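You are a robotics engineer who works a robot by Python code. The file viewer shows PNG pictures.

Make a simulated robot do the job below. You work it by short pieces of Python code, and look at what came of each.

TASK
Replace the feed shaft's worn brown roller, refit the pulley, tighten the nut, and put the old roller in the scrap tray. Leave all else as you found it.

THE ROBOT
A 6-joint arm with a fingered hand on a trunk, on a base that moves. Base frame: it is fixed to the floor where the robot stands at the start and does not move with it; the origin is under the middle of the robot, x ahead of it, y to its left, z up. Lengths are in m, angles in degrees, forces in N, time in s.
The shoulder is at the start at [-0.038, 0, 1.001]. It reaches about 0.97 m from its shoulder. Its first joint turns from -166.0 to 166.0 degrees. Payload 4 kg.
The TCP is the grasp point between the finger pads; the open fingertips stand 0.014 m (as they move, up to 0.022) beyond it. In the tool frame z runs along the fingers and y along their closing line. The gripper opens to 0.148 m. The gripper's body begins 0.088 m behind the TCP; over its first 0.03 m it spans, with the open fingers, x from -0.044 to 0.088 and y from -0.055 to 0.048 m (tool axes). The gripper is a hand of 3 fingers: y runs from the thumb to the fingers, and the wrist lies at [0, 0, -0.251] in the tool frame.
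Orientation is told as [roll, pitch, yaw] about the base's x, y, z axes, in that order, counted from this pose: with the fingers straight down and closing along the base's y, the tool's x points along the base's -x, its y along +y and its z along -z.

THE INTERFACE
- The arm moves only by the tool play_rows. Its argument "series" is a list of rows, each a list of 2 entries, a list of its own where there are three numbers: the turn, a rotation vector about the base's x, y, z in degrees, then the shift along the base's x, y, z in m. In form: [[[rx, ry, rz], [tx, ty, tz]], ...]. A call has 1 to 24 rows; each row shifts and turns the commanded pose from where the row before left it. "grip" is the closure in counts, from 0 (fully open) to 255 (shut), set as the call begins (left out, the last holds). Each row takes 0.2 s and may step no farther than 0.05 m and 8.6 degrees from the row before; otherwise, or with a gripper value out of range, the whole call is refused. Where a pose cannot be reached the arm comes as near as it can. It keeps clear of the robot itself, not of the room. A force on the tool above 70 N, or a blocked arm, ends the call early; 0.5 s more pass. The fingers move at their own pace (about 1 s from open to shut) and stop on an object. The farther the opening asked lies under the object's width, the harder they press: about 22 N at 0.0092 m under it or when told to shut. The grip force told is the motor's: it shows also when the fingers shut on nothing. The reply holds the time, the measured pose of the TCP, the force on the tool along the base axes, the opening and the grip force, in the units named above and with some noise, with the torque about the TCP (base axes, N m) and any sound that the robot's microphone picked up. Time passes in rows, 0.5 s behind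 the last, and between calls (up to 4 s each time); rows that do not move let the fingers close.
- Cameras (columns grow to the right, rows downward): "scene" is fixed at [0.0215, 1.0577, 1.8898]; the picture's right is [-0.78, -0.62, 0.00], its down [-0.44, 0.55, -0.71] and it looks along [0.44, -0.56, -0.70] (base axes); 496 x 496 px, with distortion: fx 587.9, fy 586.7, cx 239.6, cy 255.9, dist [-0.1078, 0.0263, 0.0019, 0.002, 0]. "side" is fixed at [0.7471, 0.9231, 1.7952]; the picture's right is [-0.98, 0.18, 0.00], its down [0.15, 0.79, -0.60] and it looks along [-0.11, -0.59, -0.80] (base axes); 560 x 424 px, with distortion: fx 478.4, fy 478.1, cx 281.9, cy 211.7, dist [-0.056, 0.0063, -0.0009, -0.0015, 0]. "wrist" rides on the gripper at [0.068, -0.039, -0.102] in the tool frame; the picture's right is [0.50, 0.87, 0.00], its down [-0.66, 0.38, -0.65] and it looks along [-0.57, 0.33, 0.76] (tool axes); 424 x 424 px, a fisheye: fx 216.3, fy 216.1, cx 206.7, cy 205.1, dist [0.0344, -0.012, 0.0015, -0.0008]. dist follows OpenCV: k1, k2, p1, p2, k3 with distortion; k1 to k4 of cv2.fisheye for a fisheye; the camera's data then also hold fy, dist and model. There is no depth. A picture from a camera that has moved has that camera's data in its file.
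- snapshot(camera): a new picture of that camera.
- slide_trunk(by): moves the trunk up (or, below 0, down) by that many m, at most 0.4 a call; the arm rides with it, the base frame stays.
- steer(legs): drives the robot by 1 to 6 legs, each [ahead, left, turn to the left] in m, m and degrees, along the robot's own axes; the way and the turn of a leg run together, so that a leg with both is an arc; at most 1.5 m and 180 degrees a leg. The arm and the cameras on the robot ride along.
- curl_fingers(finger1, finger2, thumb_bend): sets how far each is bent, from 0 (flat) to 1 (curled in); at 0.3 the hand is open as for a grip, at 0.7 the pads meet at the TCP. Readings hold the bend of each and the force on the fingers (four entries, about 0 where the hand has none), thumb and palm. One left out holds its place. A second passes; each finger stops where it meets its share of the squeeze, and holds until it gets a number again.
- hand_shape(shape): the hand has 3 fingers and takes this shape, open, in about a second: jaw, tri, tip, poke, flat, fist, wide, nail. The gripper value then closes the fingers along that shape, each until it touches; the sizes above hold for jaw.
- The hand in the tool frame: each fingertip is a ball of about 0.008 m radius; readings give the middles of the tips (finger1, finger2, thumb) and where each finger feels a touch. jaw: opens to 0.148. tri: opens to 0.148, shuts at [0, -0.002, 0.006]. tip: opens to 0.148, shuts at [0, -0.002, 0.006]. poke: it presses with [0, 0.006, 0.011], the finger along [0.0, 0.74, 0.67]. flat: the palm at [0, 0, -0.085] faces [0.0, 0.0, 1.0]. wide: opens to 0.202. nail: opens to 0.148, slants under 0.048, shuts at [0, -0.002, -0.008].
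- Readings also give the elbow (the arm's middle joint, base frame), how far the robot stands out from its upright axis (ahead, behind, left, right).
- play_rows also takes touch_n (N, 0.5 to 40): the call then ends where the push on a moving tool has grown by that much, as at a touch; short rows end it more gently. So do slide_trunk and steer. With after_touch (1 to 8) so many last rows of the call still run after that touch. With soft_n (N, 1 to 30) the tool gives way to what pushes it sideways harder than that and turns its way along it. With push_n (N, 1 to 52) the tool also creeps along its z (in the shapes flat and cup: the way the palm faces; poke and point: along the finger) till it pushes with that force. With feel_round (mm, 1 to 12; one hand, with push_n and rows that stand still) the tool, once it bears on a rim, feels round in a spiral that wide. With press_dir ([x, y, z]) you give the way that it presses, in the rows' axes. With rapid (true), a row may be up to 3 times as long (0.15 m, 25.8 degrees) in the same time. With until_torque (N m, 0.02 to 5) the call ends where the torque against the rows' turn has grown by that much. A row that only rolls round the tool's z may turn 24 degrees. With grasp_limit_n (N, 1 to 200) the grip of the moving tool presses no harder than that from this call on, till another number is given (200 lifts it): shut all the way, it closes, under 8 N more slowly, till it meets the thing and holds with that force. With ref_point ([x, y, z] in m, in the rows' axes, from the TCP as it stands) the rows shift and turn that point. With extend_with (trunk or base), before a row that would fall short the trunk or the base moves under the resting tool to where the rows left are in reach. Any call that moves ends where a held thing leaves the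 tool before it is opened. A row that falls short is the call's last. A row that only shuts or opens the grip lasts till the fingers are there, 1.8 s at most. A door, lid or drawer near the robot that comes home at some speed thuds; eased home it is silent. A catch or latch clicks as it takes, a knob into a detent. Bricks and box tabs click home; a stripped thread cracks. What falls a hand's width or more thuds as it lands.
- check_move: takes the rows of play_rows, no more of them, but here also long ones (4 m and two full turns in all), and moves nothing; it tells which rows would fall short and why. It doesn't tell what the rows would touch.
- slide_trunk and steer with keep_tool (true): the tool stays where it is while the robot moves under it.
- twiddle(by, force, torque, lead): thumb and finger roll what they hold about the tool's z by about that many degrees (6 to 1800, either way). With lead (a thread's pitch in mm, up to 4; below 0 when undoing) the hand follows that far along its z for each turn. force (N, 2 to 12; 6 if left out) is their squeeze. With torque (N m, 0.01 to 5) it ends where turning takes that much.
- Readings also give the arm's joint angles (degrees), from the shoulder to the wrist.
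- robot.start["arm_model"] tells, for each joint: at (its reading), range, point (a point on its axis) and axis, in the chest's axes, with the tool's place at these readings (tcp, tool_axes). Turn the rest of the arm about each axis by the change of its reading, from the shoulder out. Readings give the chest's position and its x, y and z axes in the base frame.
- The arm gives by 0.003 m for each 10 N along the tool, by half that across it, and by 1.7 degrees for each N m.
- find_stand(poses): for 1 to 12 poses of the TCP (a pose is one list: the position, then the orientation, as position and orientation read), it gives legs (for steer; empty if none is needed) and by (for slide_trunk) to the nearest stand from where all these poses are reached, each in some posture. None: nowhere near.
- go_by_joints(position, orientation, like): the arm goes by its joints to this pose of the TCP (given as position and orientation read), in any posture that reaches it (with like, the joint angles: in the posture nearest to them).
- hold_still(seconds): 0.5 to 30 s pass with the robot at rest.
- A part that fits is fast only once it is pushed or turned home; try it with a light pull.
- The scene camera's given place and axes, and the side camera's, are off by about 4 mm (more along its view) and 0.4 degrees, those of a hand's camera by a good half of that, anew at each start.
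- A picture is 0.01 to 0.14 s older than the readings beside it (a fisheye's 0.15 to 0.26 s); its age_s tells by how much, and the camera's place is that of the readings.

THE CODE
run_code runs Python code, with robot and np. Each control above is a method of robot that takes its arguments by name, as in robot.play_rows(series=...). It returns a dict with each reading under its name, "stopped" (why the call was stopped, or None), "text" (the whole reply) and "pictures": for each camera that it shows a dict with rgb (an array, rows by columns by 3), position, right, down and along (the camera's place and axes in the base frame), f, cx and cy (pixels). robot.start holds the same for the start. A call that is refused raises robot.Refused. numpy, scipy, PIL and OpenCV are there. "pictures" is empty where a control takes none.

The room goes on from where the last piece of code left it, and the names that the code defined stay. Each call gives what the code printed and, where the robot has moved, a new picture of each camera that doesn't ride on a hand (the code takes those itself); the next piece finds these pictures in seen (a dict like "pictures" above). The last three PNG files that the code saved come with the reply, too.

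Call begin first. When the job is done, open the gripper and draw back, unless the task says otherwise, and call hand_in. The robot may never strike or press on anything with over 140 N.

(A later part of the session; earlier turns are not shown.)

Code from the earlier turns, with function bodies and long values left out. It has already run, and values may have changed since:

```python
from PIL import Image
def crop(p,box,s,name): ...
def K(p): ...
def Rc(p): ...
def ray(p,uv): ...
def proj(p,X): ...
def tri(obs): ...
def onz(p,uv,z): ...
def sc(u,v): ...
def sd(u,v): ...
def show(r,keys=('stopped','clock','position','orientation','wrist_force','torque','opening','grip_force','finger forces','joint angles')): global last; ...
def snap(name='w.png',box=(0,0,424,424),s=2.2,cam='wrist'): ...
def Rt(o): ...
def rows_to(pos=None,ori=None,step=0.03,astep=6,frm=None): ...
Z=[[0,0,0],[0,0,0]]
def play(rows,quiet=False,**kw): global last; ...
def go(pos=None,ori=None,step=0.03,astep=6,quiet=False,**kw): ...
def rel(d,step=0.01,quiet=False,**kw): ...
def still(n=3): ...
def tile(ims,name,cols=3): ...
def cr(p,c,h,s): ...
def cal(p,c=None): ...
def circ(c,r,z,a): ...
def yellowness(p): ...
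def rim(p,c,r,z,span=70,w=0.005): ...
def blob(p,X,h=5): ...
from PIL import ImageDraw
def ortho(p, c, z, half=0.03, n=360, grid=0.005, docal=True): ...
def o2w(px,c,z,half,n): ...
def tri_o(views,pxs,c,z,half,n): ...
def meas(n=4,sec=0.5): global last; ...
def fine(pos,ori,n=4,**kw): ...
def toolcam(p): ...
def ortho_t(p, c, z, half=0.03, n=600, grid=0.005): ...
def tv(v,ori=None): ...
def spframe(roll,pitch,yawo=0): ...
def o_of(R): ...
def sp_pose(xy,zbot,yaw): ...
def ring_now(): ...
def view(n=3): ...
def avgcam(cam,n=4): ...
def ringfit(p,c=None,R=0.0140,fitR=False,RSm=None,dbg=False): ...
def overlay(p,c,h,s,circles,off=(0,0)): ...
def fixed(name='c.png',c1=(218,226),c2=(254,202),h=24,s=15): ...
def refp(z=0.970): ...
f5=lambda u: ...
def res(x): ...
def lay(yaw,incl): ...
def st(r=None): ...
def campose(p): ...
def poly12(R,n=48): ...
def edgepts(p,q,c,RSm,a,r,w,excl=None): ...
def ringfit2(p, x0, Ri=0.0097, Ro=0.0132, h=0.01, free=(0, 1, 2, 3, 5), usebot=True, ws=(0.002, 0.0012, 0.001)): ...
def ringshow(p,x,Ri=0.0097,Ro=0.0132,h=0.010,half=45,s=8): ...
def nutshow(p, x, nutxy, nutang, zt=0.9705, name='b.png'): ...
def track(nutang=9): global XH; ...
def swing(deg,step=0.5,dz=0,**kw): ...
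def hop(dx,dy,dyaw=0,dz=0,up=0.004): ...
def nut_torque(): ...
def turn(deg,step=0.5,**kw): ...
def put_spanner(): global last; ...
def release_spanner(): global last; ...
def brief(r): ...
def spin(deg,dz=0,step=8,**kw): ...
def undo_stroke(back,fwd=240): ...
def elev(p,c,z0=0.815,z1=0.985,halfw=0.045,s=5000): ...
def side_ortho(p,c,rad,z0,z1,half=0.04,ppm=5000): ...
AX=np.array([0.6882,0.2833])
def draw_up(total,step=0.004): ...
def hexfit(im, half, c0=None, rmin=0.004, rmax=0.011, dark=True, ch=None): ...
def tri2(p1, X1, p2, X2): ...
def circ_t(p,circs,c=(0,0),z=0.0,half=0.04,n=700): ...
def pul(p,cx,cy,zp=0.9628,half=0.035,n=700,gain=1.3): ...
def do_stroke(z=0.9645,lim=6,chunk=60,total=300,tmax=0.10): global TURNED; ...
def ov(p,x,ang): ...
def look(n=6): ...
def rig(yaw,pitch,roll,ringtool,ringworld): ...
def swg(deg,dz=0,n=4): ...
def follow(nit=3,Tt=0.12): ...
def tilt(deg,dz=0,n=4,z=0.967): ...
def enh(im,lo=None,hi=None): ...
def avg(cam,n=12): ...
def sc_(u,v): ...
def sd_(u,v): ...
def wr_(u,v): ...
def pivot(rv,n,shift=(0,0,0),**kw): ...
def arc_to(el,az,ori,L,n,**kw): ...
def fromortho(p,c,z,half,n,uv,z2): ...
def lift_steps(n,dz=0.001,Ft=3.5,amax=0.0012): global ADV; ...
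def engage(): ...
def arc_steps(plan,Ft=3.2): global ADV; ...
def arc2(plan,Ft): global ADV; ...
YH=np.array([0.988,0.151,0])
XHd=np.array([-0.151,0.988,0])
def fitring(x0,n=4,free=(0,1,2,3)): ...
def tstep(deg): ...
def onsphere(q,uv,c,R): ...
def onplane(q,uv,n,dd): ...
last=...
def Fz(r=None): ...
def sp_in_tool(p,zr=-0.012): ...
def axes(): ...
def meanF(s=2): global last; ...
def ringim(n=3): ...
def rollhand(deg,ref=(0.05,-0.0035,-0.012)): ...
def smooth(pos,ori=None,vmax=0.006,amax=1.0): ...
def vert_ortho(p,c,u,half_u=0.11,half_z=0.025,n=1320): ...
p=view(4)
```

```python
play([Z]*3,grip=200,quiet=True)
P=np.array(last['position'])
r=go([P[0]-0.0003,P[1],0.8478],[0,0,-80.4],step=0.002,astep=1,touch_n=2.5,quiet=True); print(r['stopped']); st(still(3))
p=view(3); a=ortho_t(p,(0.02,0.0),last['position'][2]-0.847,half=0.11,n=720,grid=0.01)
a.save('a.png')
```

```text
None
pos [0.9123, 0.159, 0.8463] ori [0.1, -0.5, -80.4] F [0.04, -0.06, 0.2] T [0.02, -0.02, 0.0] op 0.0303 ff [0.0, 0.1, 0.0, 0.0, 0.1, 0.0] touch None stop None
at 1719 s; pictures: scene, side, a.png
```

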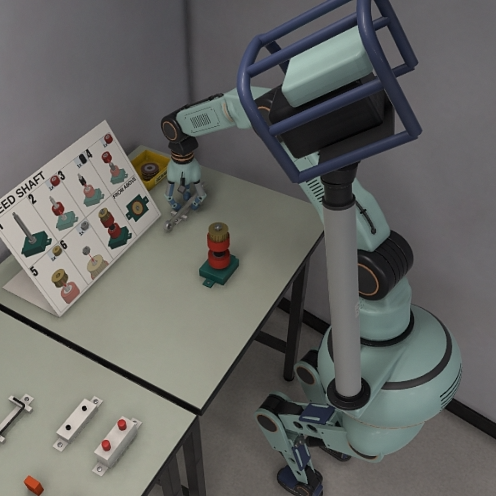

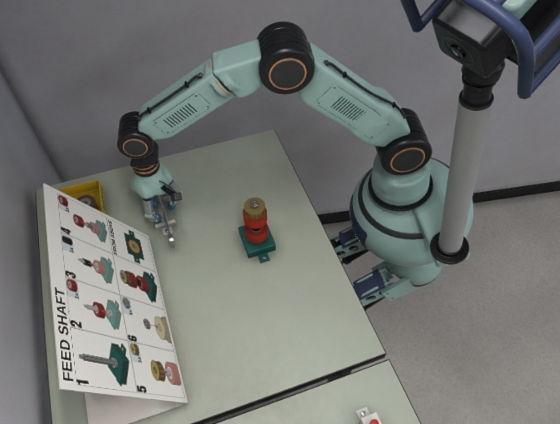

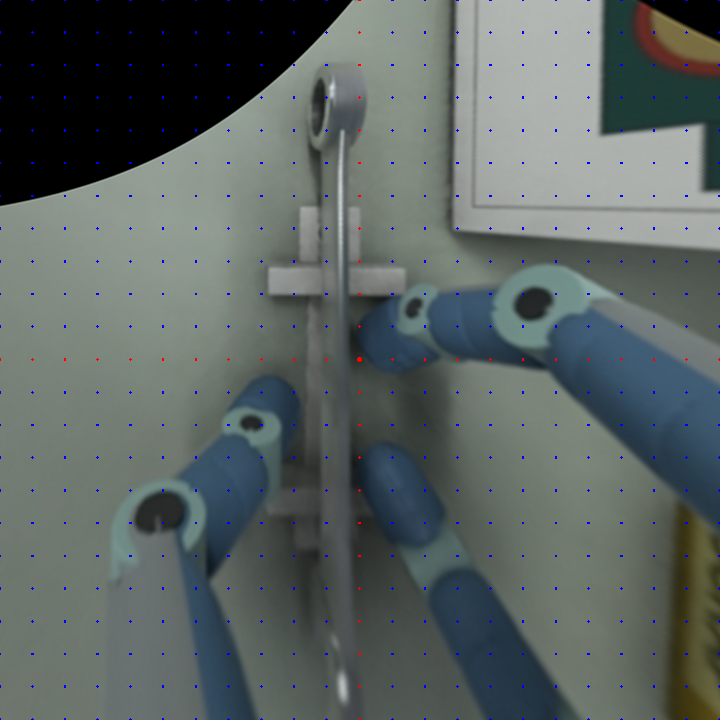

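```python
d=tv([0,-0.001,0]); d[2]=0.0005
rel(d,quiet=True)
r=play([Z]*4,grip=222,grasp_limit_n=6,quiet=True); st()
r=play([Z]*10,grip=255,grasp_limit_n=6,quiet=True); st(); print(last['fingertips'],last['grip_force'])
p=view(3); a=ortho_t(p,(0.02,0.0),last['position'][2]-0.847,half=0.11,n=720,grid=0.01)
a.save('a.png')
fixed(c1=(186,208),c2=(166,216),h=36,s=10)
```

```text
pos [0.9116, 0.1566, 0.8491] ori [0.1, -0.4, -80.3] F [0.09, -0.22, 0.08] T [-0.02, 0.02, 0.01] op 0.0178 ff [0.1, 0.0, 0.1, 0.0, 0.0, 0.1] touch None stop None
pos [0.9116, 0.1567, 0.8489] ori [0.1, -0.4, -80.3] F [-0.06, 0.03, 0.05] T [-0.03, 0.02, -0.05] op 0.0033 ff [6.0, 6.8, 0.0, 0.1, 7.4, 0.0] touch [[0.0044, 0.0022, 0.006], [-0.0028, 0.0016, 0.0059], [-0.0004, -0.006, 0.0058]] stop None
[[0.0057, 0.0056, 0.0041], [-0.0056, 0.005, 0.0056], [-0.0001, -0.012, 0.0074]] 6.3
at 1724 s; pictures: scene, side, a.png, c.png
```

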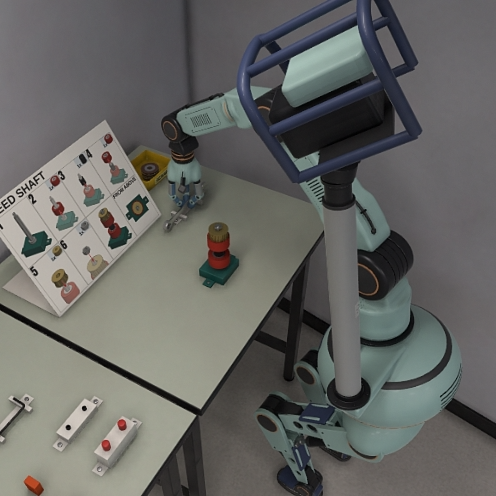

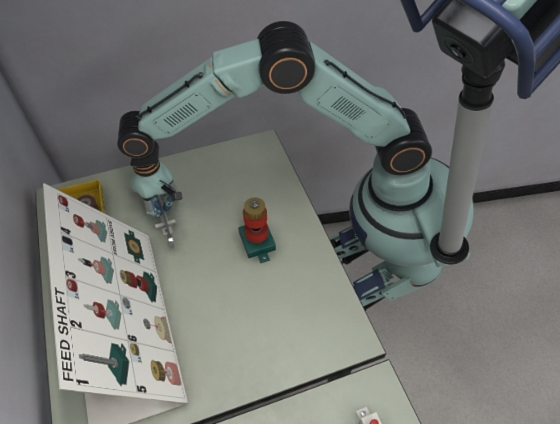

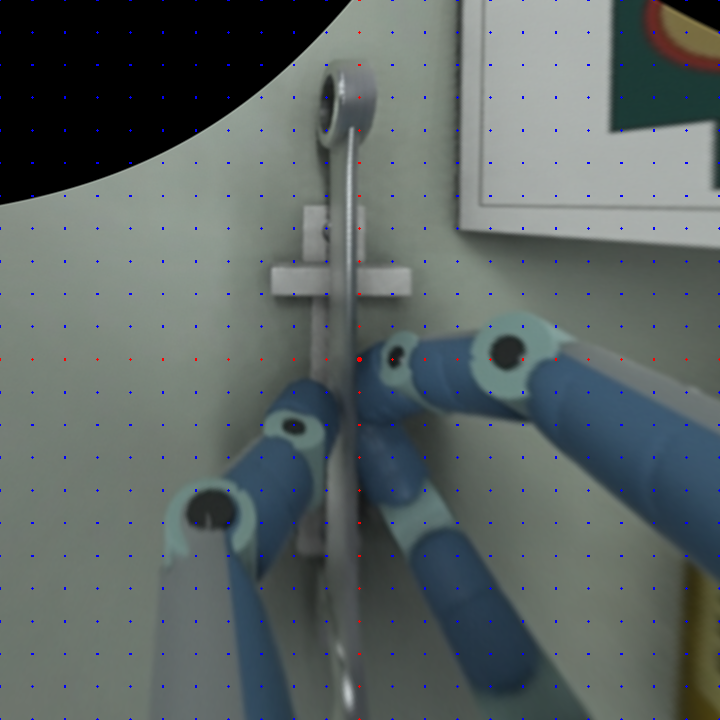

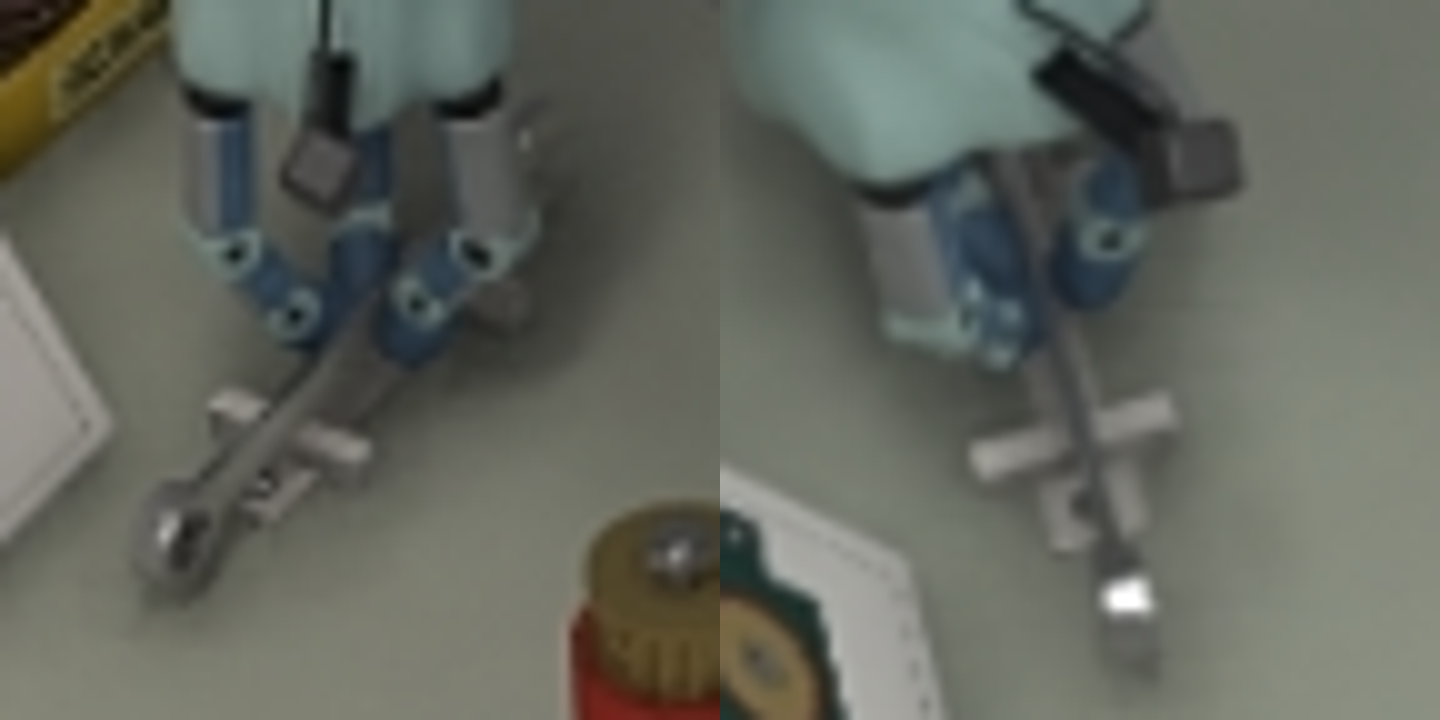

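```python
play([[[0,0,0],[0,0,0.001]]]*2+[Z]*3,quiet=True); st()
d=YH*0.009-XHd*0.006
play([[[0,0,-1.4/8],(d/8).tolist()]]*8+[Z]*2,quiet=True); st()
ax,rad=axes(); ref=tv([0,-0.005,0.018])
rows=[[(-rad*1.4).tolist(),[0,0,0]]]*20+[Z]*3
print(robot.check_move(series=rows)['text'])
r=play(rows,ref_point=ref.tolist(),quiet=True); st()
p=view(3); a=ortho(p,[0.905,0.17],0.838,0.11,720,0.01)
a.save('a.png')
fixed(c1=(186,208),c2=(166,216),h=36,s=10)
```

```text
pos [0.9109, 0.1575, 0.8494] ori [0.1, -0.4, -80.3] F [0.18, 0.2, -0.45] T [-0.01, -0.03, 0.01] op 0.0033 ff [6.1, 6.6, 0.0, 0.1, 7.0, 0.0] touch [[0.0039, 0.0023, 0.0063], [-0.0031, 0.0015, 0.0055], [0.0004, -0.0055, 0.0074]] stop None
pos [0.9227, 0.152, 0.8497] ori [0.1, -0.4, -82.0] F [-0.32, -0.6, -1.06] T [-0.01, -0.01, 0.03] op 0.004 ff [6.6, 6.5, 0.1, 0.1, 7.0, 0.1] touch [[0.0037, 0.0026, 0.0067], [-0.0033, 0.0017, 0.0057], [-0.0001, -0.0056, 0.0056]] stop None
every row is in reach
fingertips at the last pose, as now bent (base frame): [[0.927, 0.161, 0.848], [0.929, 0.148, 0.848], [0.914, 0.152, 0.838]]
pos [0.9132, 0.1518, 0.8509] ori [28.2, -0.4, -81.8] F [0.02, 0.18, -1.67] T [0.0, 0.01, 0.0] op 0.0038 ff [0.1, 0.1, 0.0, 0.1, 7.0, 0.1] touch [None, None, [-0.0007, -0.0068, 0.0059]] stop None
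at 1732 s; pictures: scene, side, a.png, c.png
```

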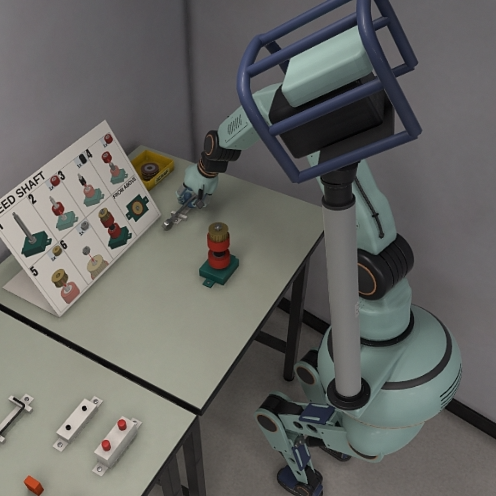

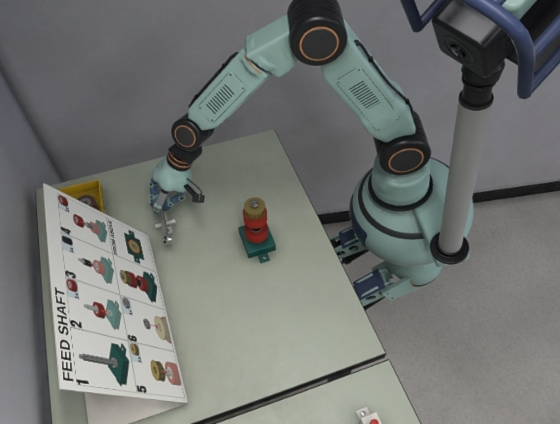

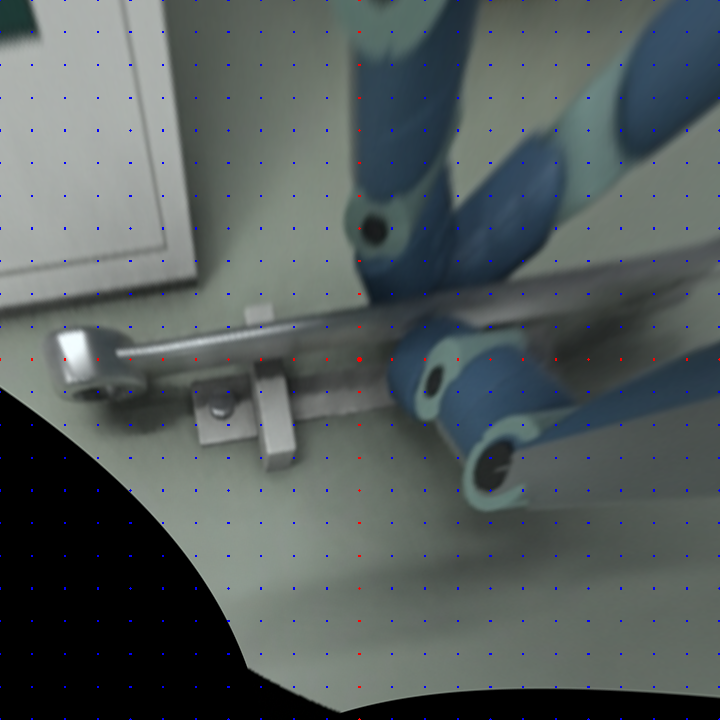

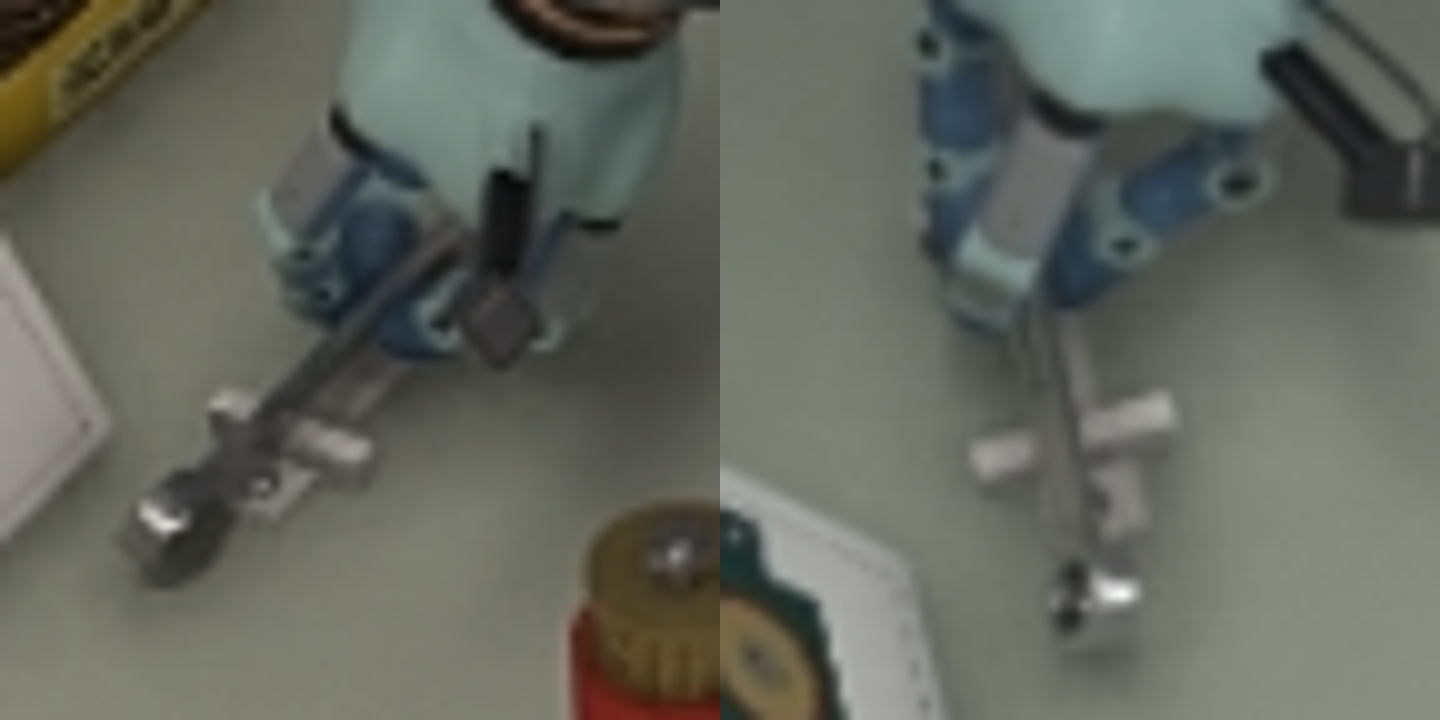

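```python
for i in range(6):
    r=play([[[0,0,0],[0,0,-0.0005]]]*2+[Z]*4,quiet=True); st()
    if Fz()>-0.5 or r['stopped']: break
r=play([Z]*5,grip=232,quiet=True); st(); print(last['fingertips'])
r=play([Z]*4,grip=220,quiet=True); st(); print(last['fingertips'])
p=view(3); a=ortho(p,[0.905,0.17],0.838,0.11,720,0.01)
a.save('a.png')
fixed(c1=(186,208),c2=(166,216),h=36,s=10)
```

```text
pos [0.9125, 0.1519, 0.8484] ori [28.2, -0.4, -81.8] F [0.17, 0.12, -1.56] T [0.0, 0.0, -0.01] op 0.0038 ff [0.0, 0.1, 0.0, 0.0, 6.8, 0.1] touch [None, None, [0.0004, -0.0058, 0.0066]] stop None
pos [0.9135, 0.1514, 0.8495] ori [28.2, -0.4, -81.8] F [0.25, -0.34, -0.43] T [-0.04, -0.01, 0.02] op 0.0038 ff [0.0, 0.0, 0.1, 0.0, 6.8, 0.0] touch [None, None, [-0.0003, -0.0057, 0.0066]] stop None
pos [0.9135, 0.1513, 0.8494] ori [28.2, -0.4, -81.8] F [0.11, 0.1, -0.52] T [-0.01, 0.01, 0.04] op 0.0133 ff [0.0, 0.0, 0.0, 0.0, 0.5, 0.1] touch [None, None, [0.0005, -0.0101, 0.0044]] stop None
[[0.0103, 0.0077, 0.0047], [-0.0096, 0.0081, 0.0044], [-0.0002, -0.0174, 0.0057]]
pos [0.9135, 0.1513, 0.8494] ori [28.2, -0.4, -81.8] F [-0.41, -0.28, -0.42] T [-0.04, -0.04, -0.01] op 0.0209 ff [0.0, 0.1, 0.0, 0.1, 0.4, 0.0] touch [None, None, [0.0, -0.0115, 0.0052]] stop None
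[[0.0156, 0.0101, 0.0049], [-0.0154, 0.0092, 0.0045], [0.0001, -0.0189, 0.0061]]
at 1737 s; pictures: scene, side, a.png, c.png
```

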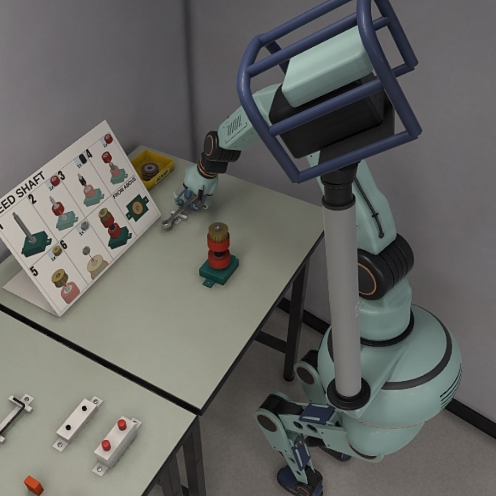

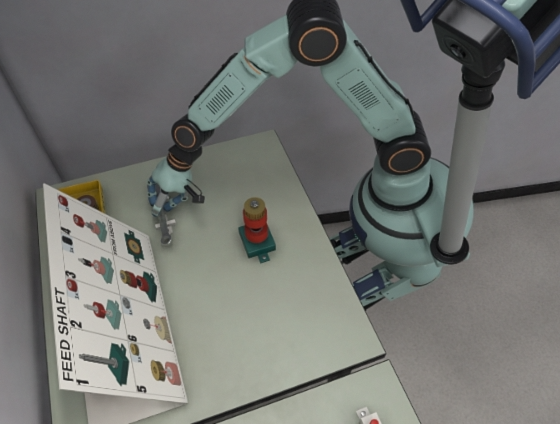

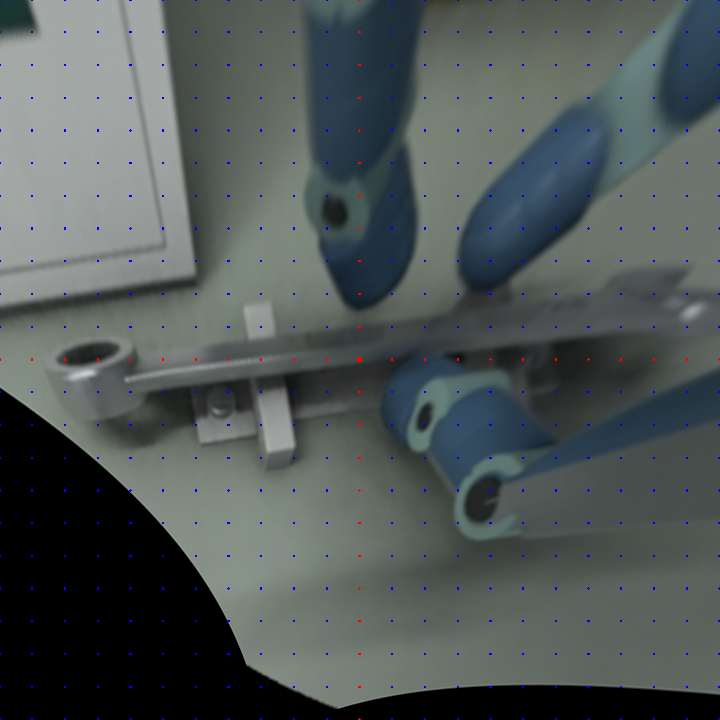

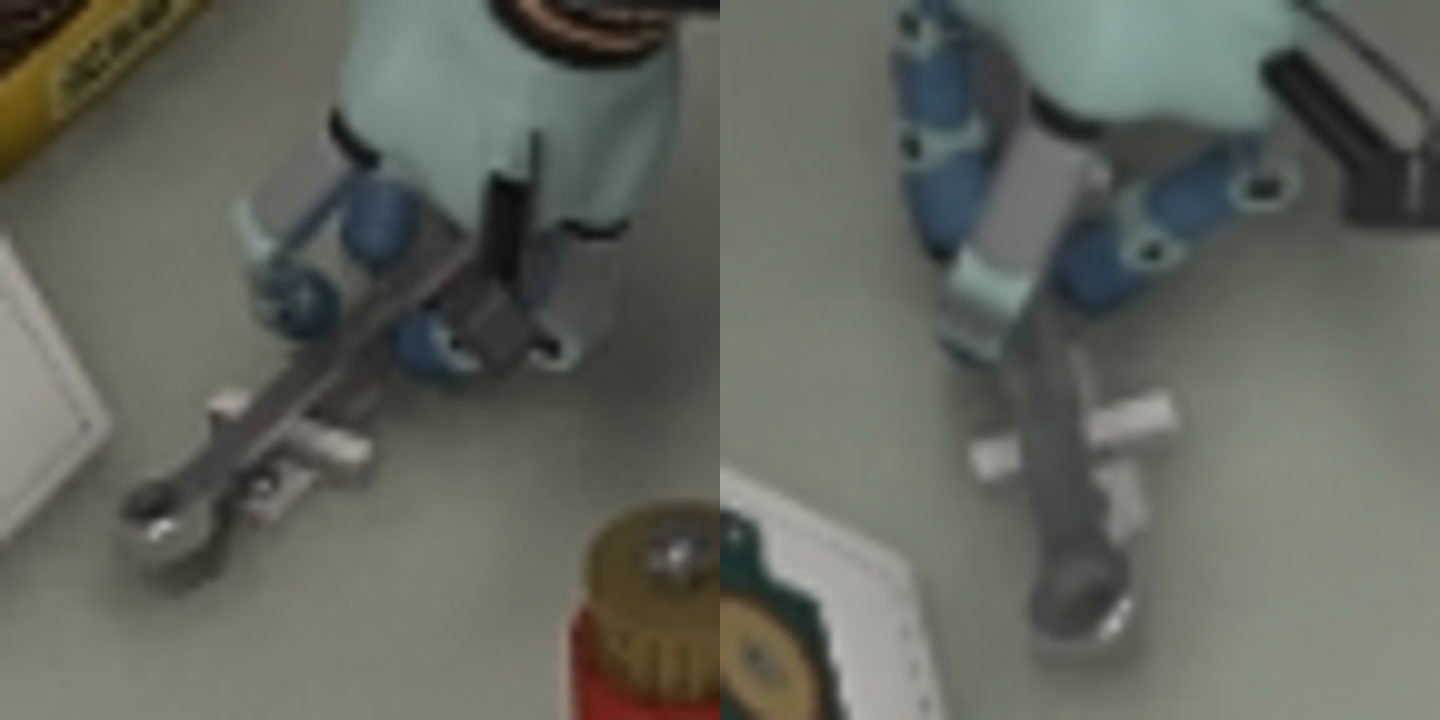

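```python
r=play([[[0,0,0],(-YH*0.0007).tolist()]]*16+[Z]*3,quiet=True); st()
if r['stopped']:
    r=play([[[0,0,0],(-YH*0.0007).tolist()]]*6+[Z]*3,quiet=True); st()
p=view(3); a=ortho(p,[0.905,0.17],0.838,0.11,720,0.01)
a.save('a.png')
fixed(c1=(186,208),c2=(166,216),h=36,s=10)
```

```text
pos [0.9024, 0.1507, 0.8485] ori [28.2, -0.4, -81.8] F [0.2, -0.2, 0.13] T [0.01, 0.01, 0.01] op 0.0206 ff [0.0, 0.0, 0.0, 0.0, 0.1, 0.0] touch None stop None
at 1741 s; pictures: scene, side, a.png, c.png
```

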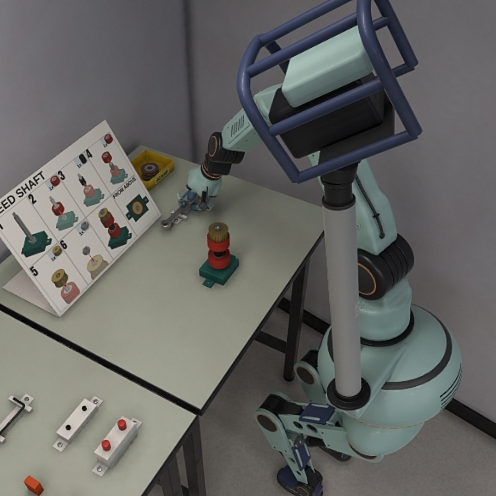

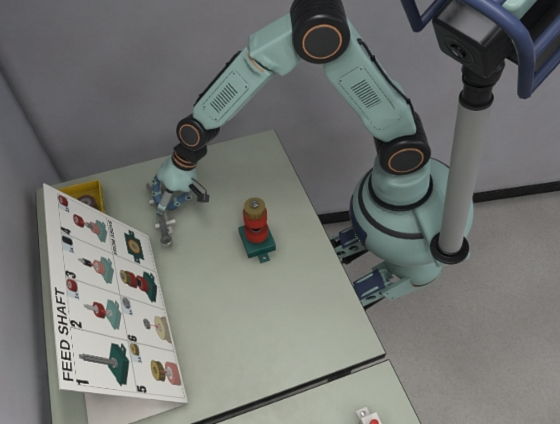

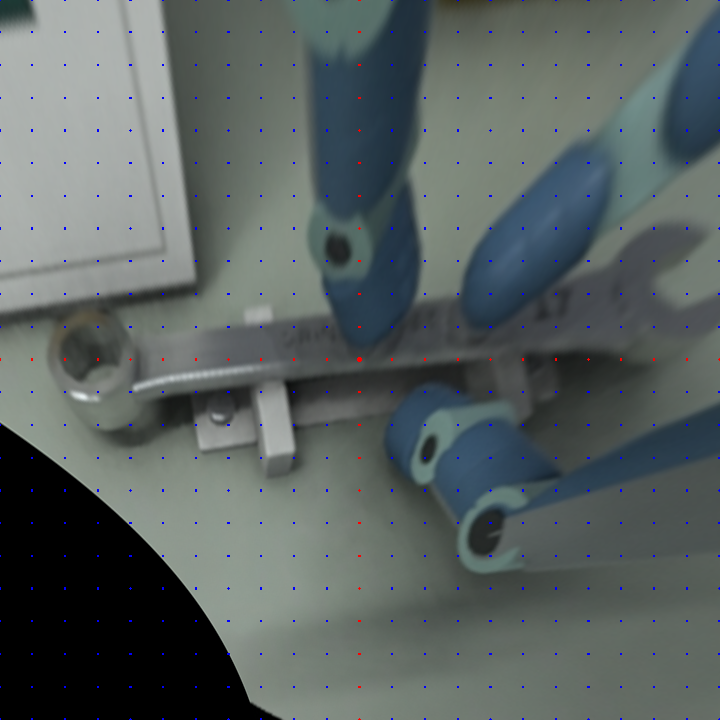

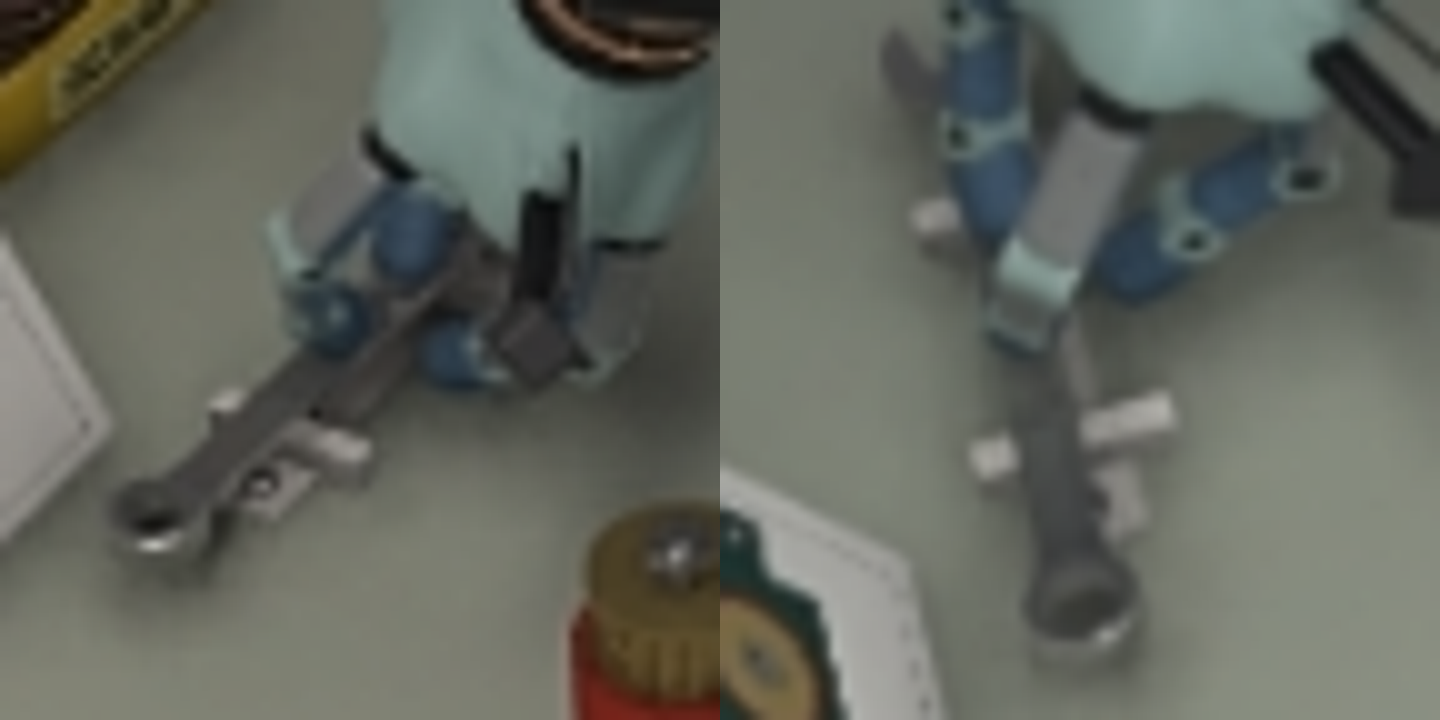

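```python
rel(np.array([0,0,0.04])-YH*0.008,step=0.004,quiet=True); st()
go([0.89,0.16,0.91],[0,0,-81.5],step=0.01,astep=3,quiet=True); st(still(3))
p=view(5); ortho(p,[0.905,0.17],0.838,0.12,960,0.01).save('a.png')
fixed(c1=(186,208),c2=(166,216),h=36,s=10)
```

```text
pos [0.8933, 0.1483, 0.8879] ori [28.2, -0.4, -81.8] F [-0.4, -0.3, -0.8] T [0.01, -0.02, -0.02] op 0.0206 ff [0.0, 0.0, 0.1, 0.0, 0.0, 0.0] touch None stop None
pos [0.8911, 0.1607, 0.9099] ori [-0.2, -0.1, -81.6] F [-0.02, 0.28, -0.01] T [-0.02, -0.04, 0.03] op 0.0206 ff [0.0, 0.0, 0.0, 0.1, 0.1, 0.0] touch None stop None
at 1747 s; pictures: scene, side, a.png, c.png
```

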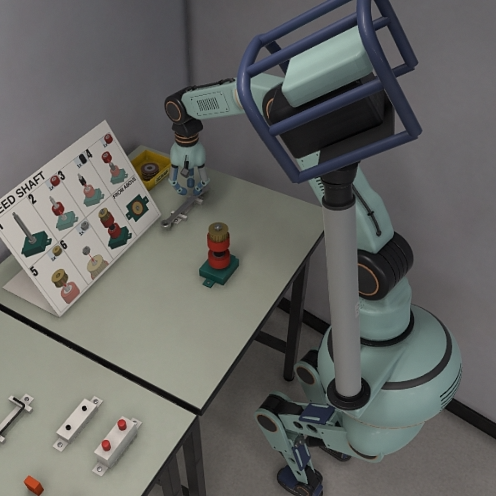

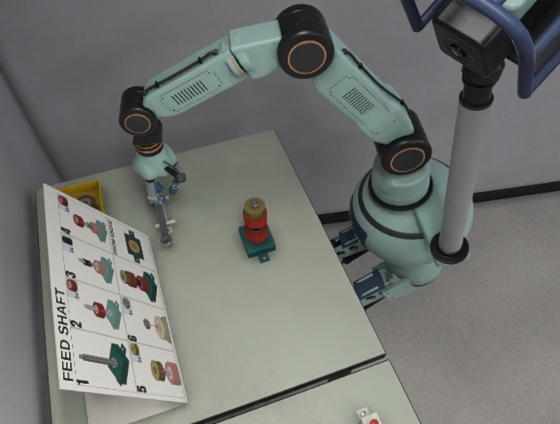

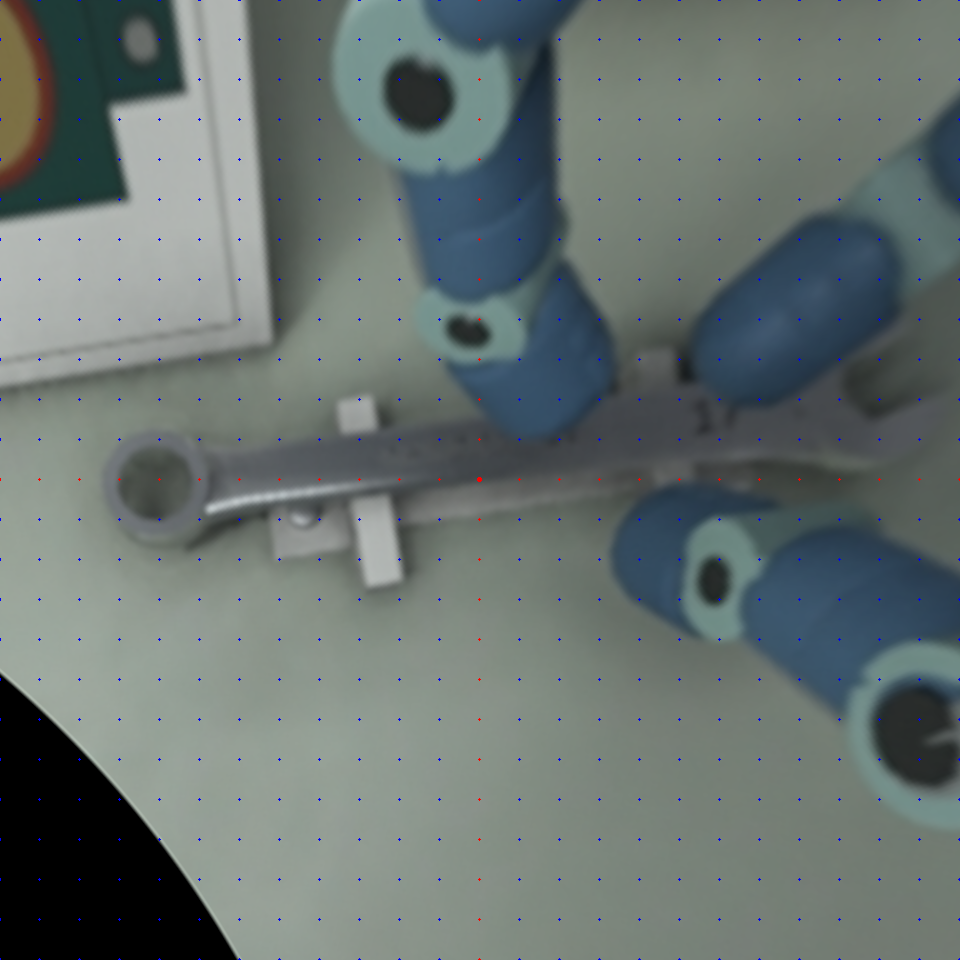

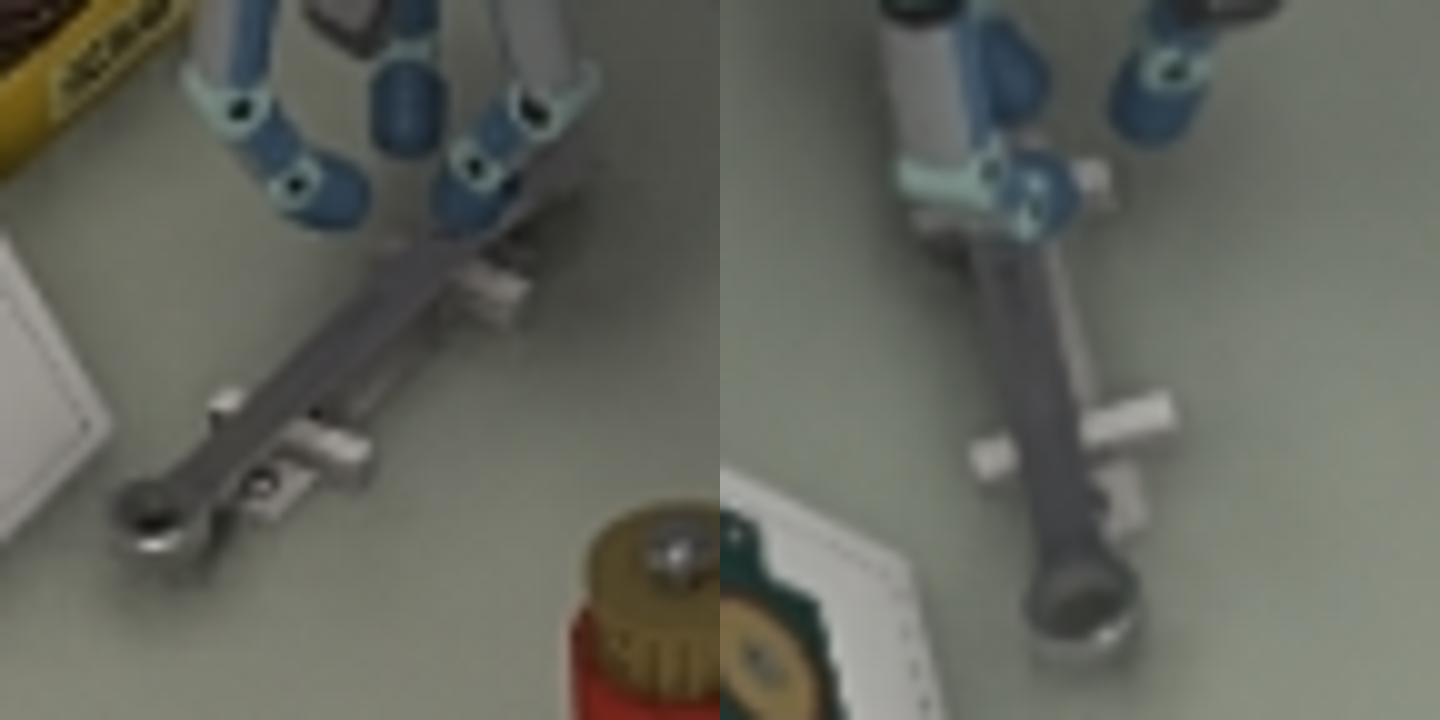

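```python
go([0.82,0.16,1.01],[0,0,-82],step=0.02,quiet=True)
go([0.712,0.195,1.01],[0,0,-82],step=0.02,quiet=True,grip=0,grasp_limit_n=200); st(still(4))
p=view(6)
im=ortho(p,AX,0.9705,0.025,720,0)
try:
    print(hexfit(ortho(p,AX,0.9705,0.016,480,0),0.016,rmin=0.007,rmax=0.0115,dark=True,ch=0))
except Exception as e: print(e)
d=ImageDraw.Draw(im)
a_=np.radians(np.arange(0,360,5)); rr=0.0085/np.cos((a_%(np.pi/3))-np.pi/6); aa=a_+np.radians(17)
for r_,t_ in zip(rr,aa):
    u=360-r_*np.sin(t_)/0.025*360; v=360-r_*np.cos(t_)/0.025*360; d.ellipse([u-1.5,v-1.5,u+1.5,v+1.5],fill=(0,255,0))
tile([im,Image.fromarray(p['rgb']).resize((720,720),Image.BICUBIC)],'a.png',2)
```

```text
pos [0.7118, 0.195, 1.0105] ori [0.2, 0.0, -82.0] F [0.08, -0.11, -0.06] T [-0.01, 0.02, 0.01] op 0.1475 ff [0.0, 0.0, 0.0, 0.0, 0.1, 0.0] touch None stop None
(array([0.0005, 0.0009]), np.float64(16.49470597254833), np.float64(0.008892116708195112), np.float64(0.00032953643068486116))
at 1752 s; pictures: scene, side, a.png
```

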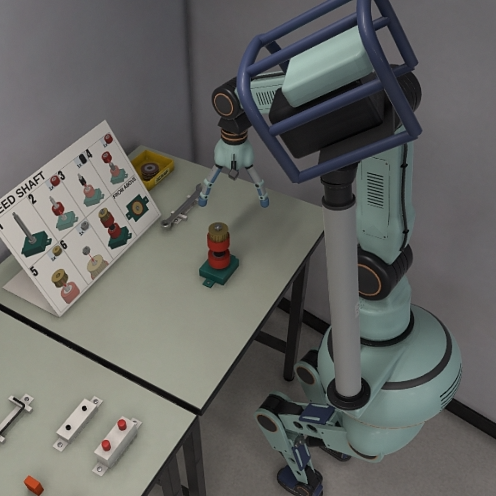

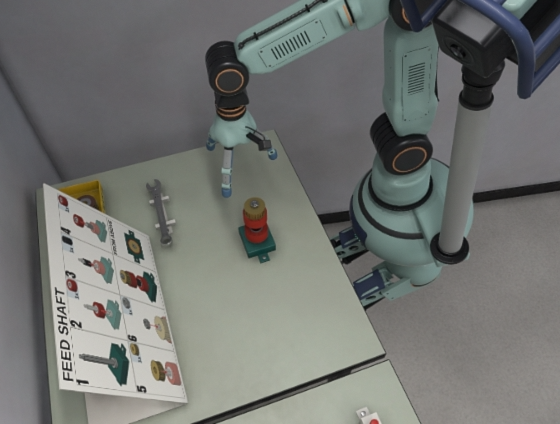

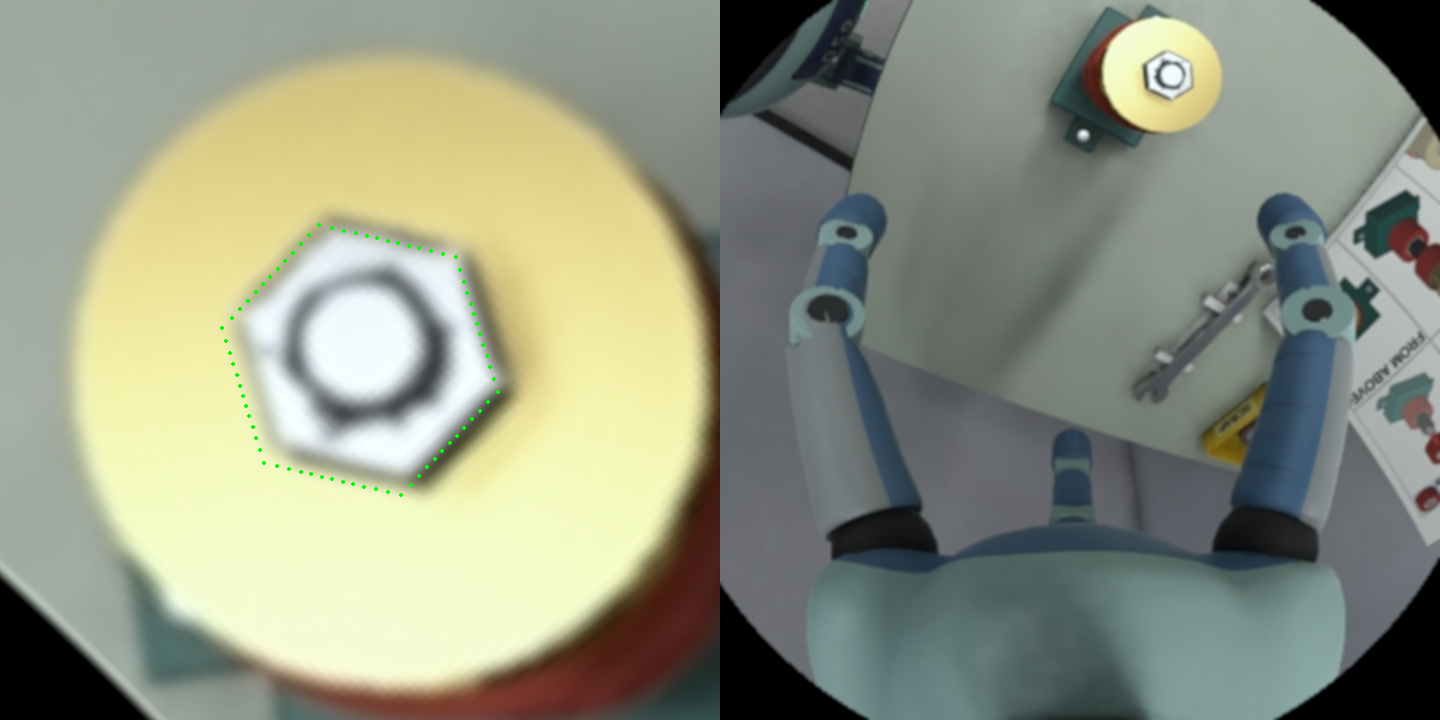

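```python
print(robot.check_move(series=rows_to([0.72,0.10,1.13],[0,0,-82],step=0.02))['text'])
go([0.72,0.10,1.13],[0,0,-82],step=0.02,quiet=True); 
last=robot.hold_still(seconds=4); st()
s0=robot.start['pictures']; s=avgcam('scene'); d=avgcam('side')
def big(p,box,k): 
    im=Image.fromarray(p['rgb']).crop(box); return im.resize((im.width*k,im.height*k),Image.BICUBIC)
tile([big(s0['scene'],(0,100,340,496),2),big(s,(0,100,340,496),2)],'a.png',2)
tile([big(s0['side'],(30,120,390,424),2),big(d,(30,120,390,424),2)],'b.png',2)
tile([big(s0['scene'],(120,135,280,295),4),big(s,(120,135,280,295),4)],'c.png',2)
```

```text
every row is in reach
fingertips at the last pose, as now bent (base frame): [[0.751, 0.176, 1.124], [0.771, 0.035, 1.123], [0.639, 0.089, 1.123]]
pos [0.7206, 0.0993, 1.129] ori [0.3, 0.0, -82.0] F [-0.08, 0.08, -0.02] T [0.02, 0.0, 0.0] op 0.1475 ff [0.0, 0.1, 0.0, 0.0, 0.0, 0.0] touch None stop None
at 1758 s; pictures: scene, side, a.png, b.png, c.png
```

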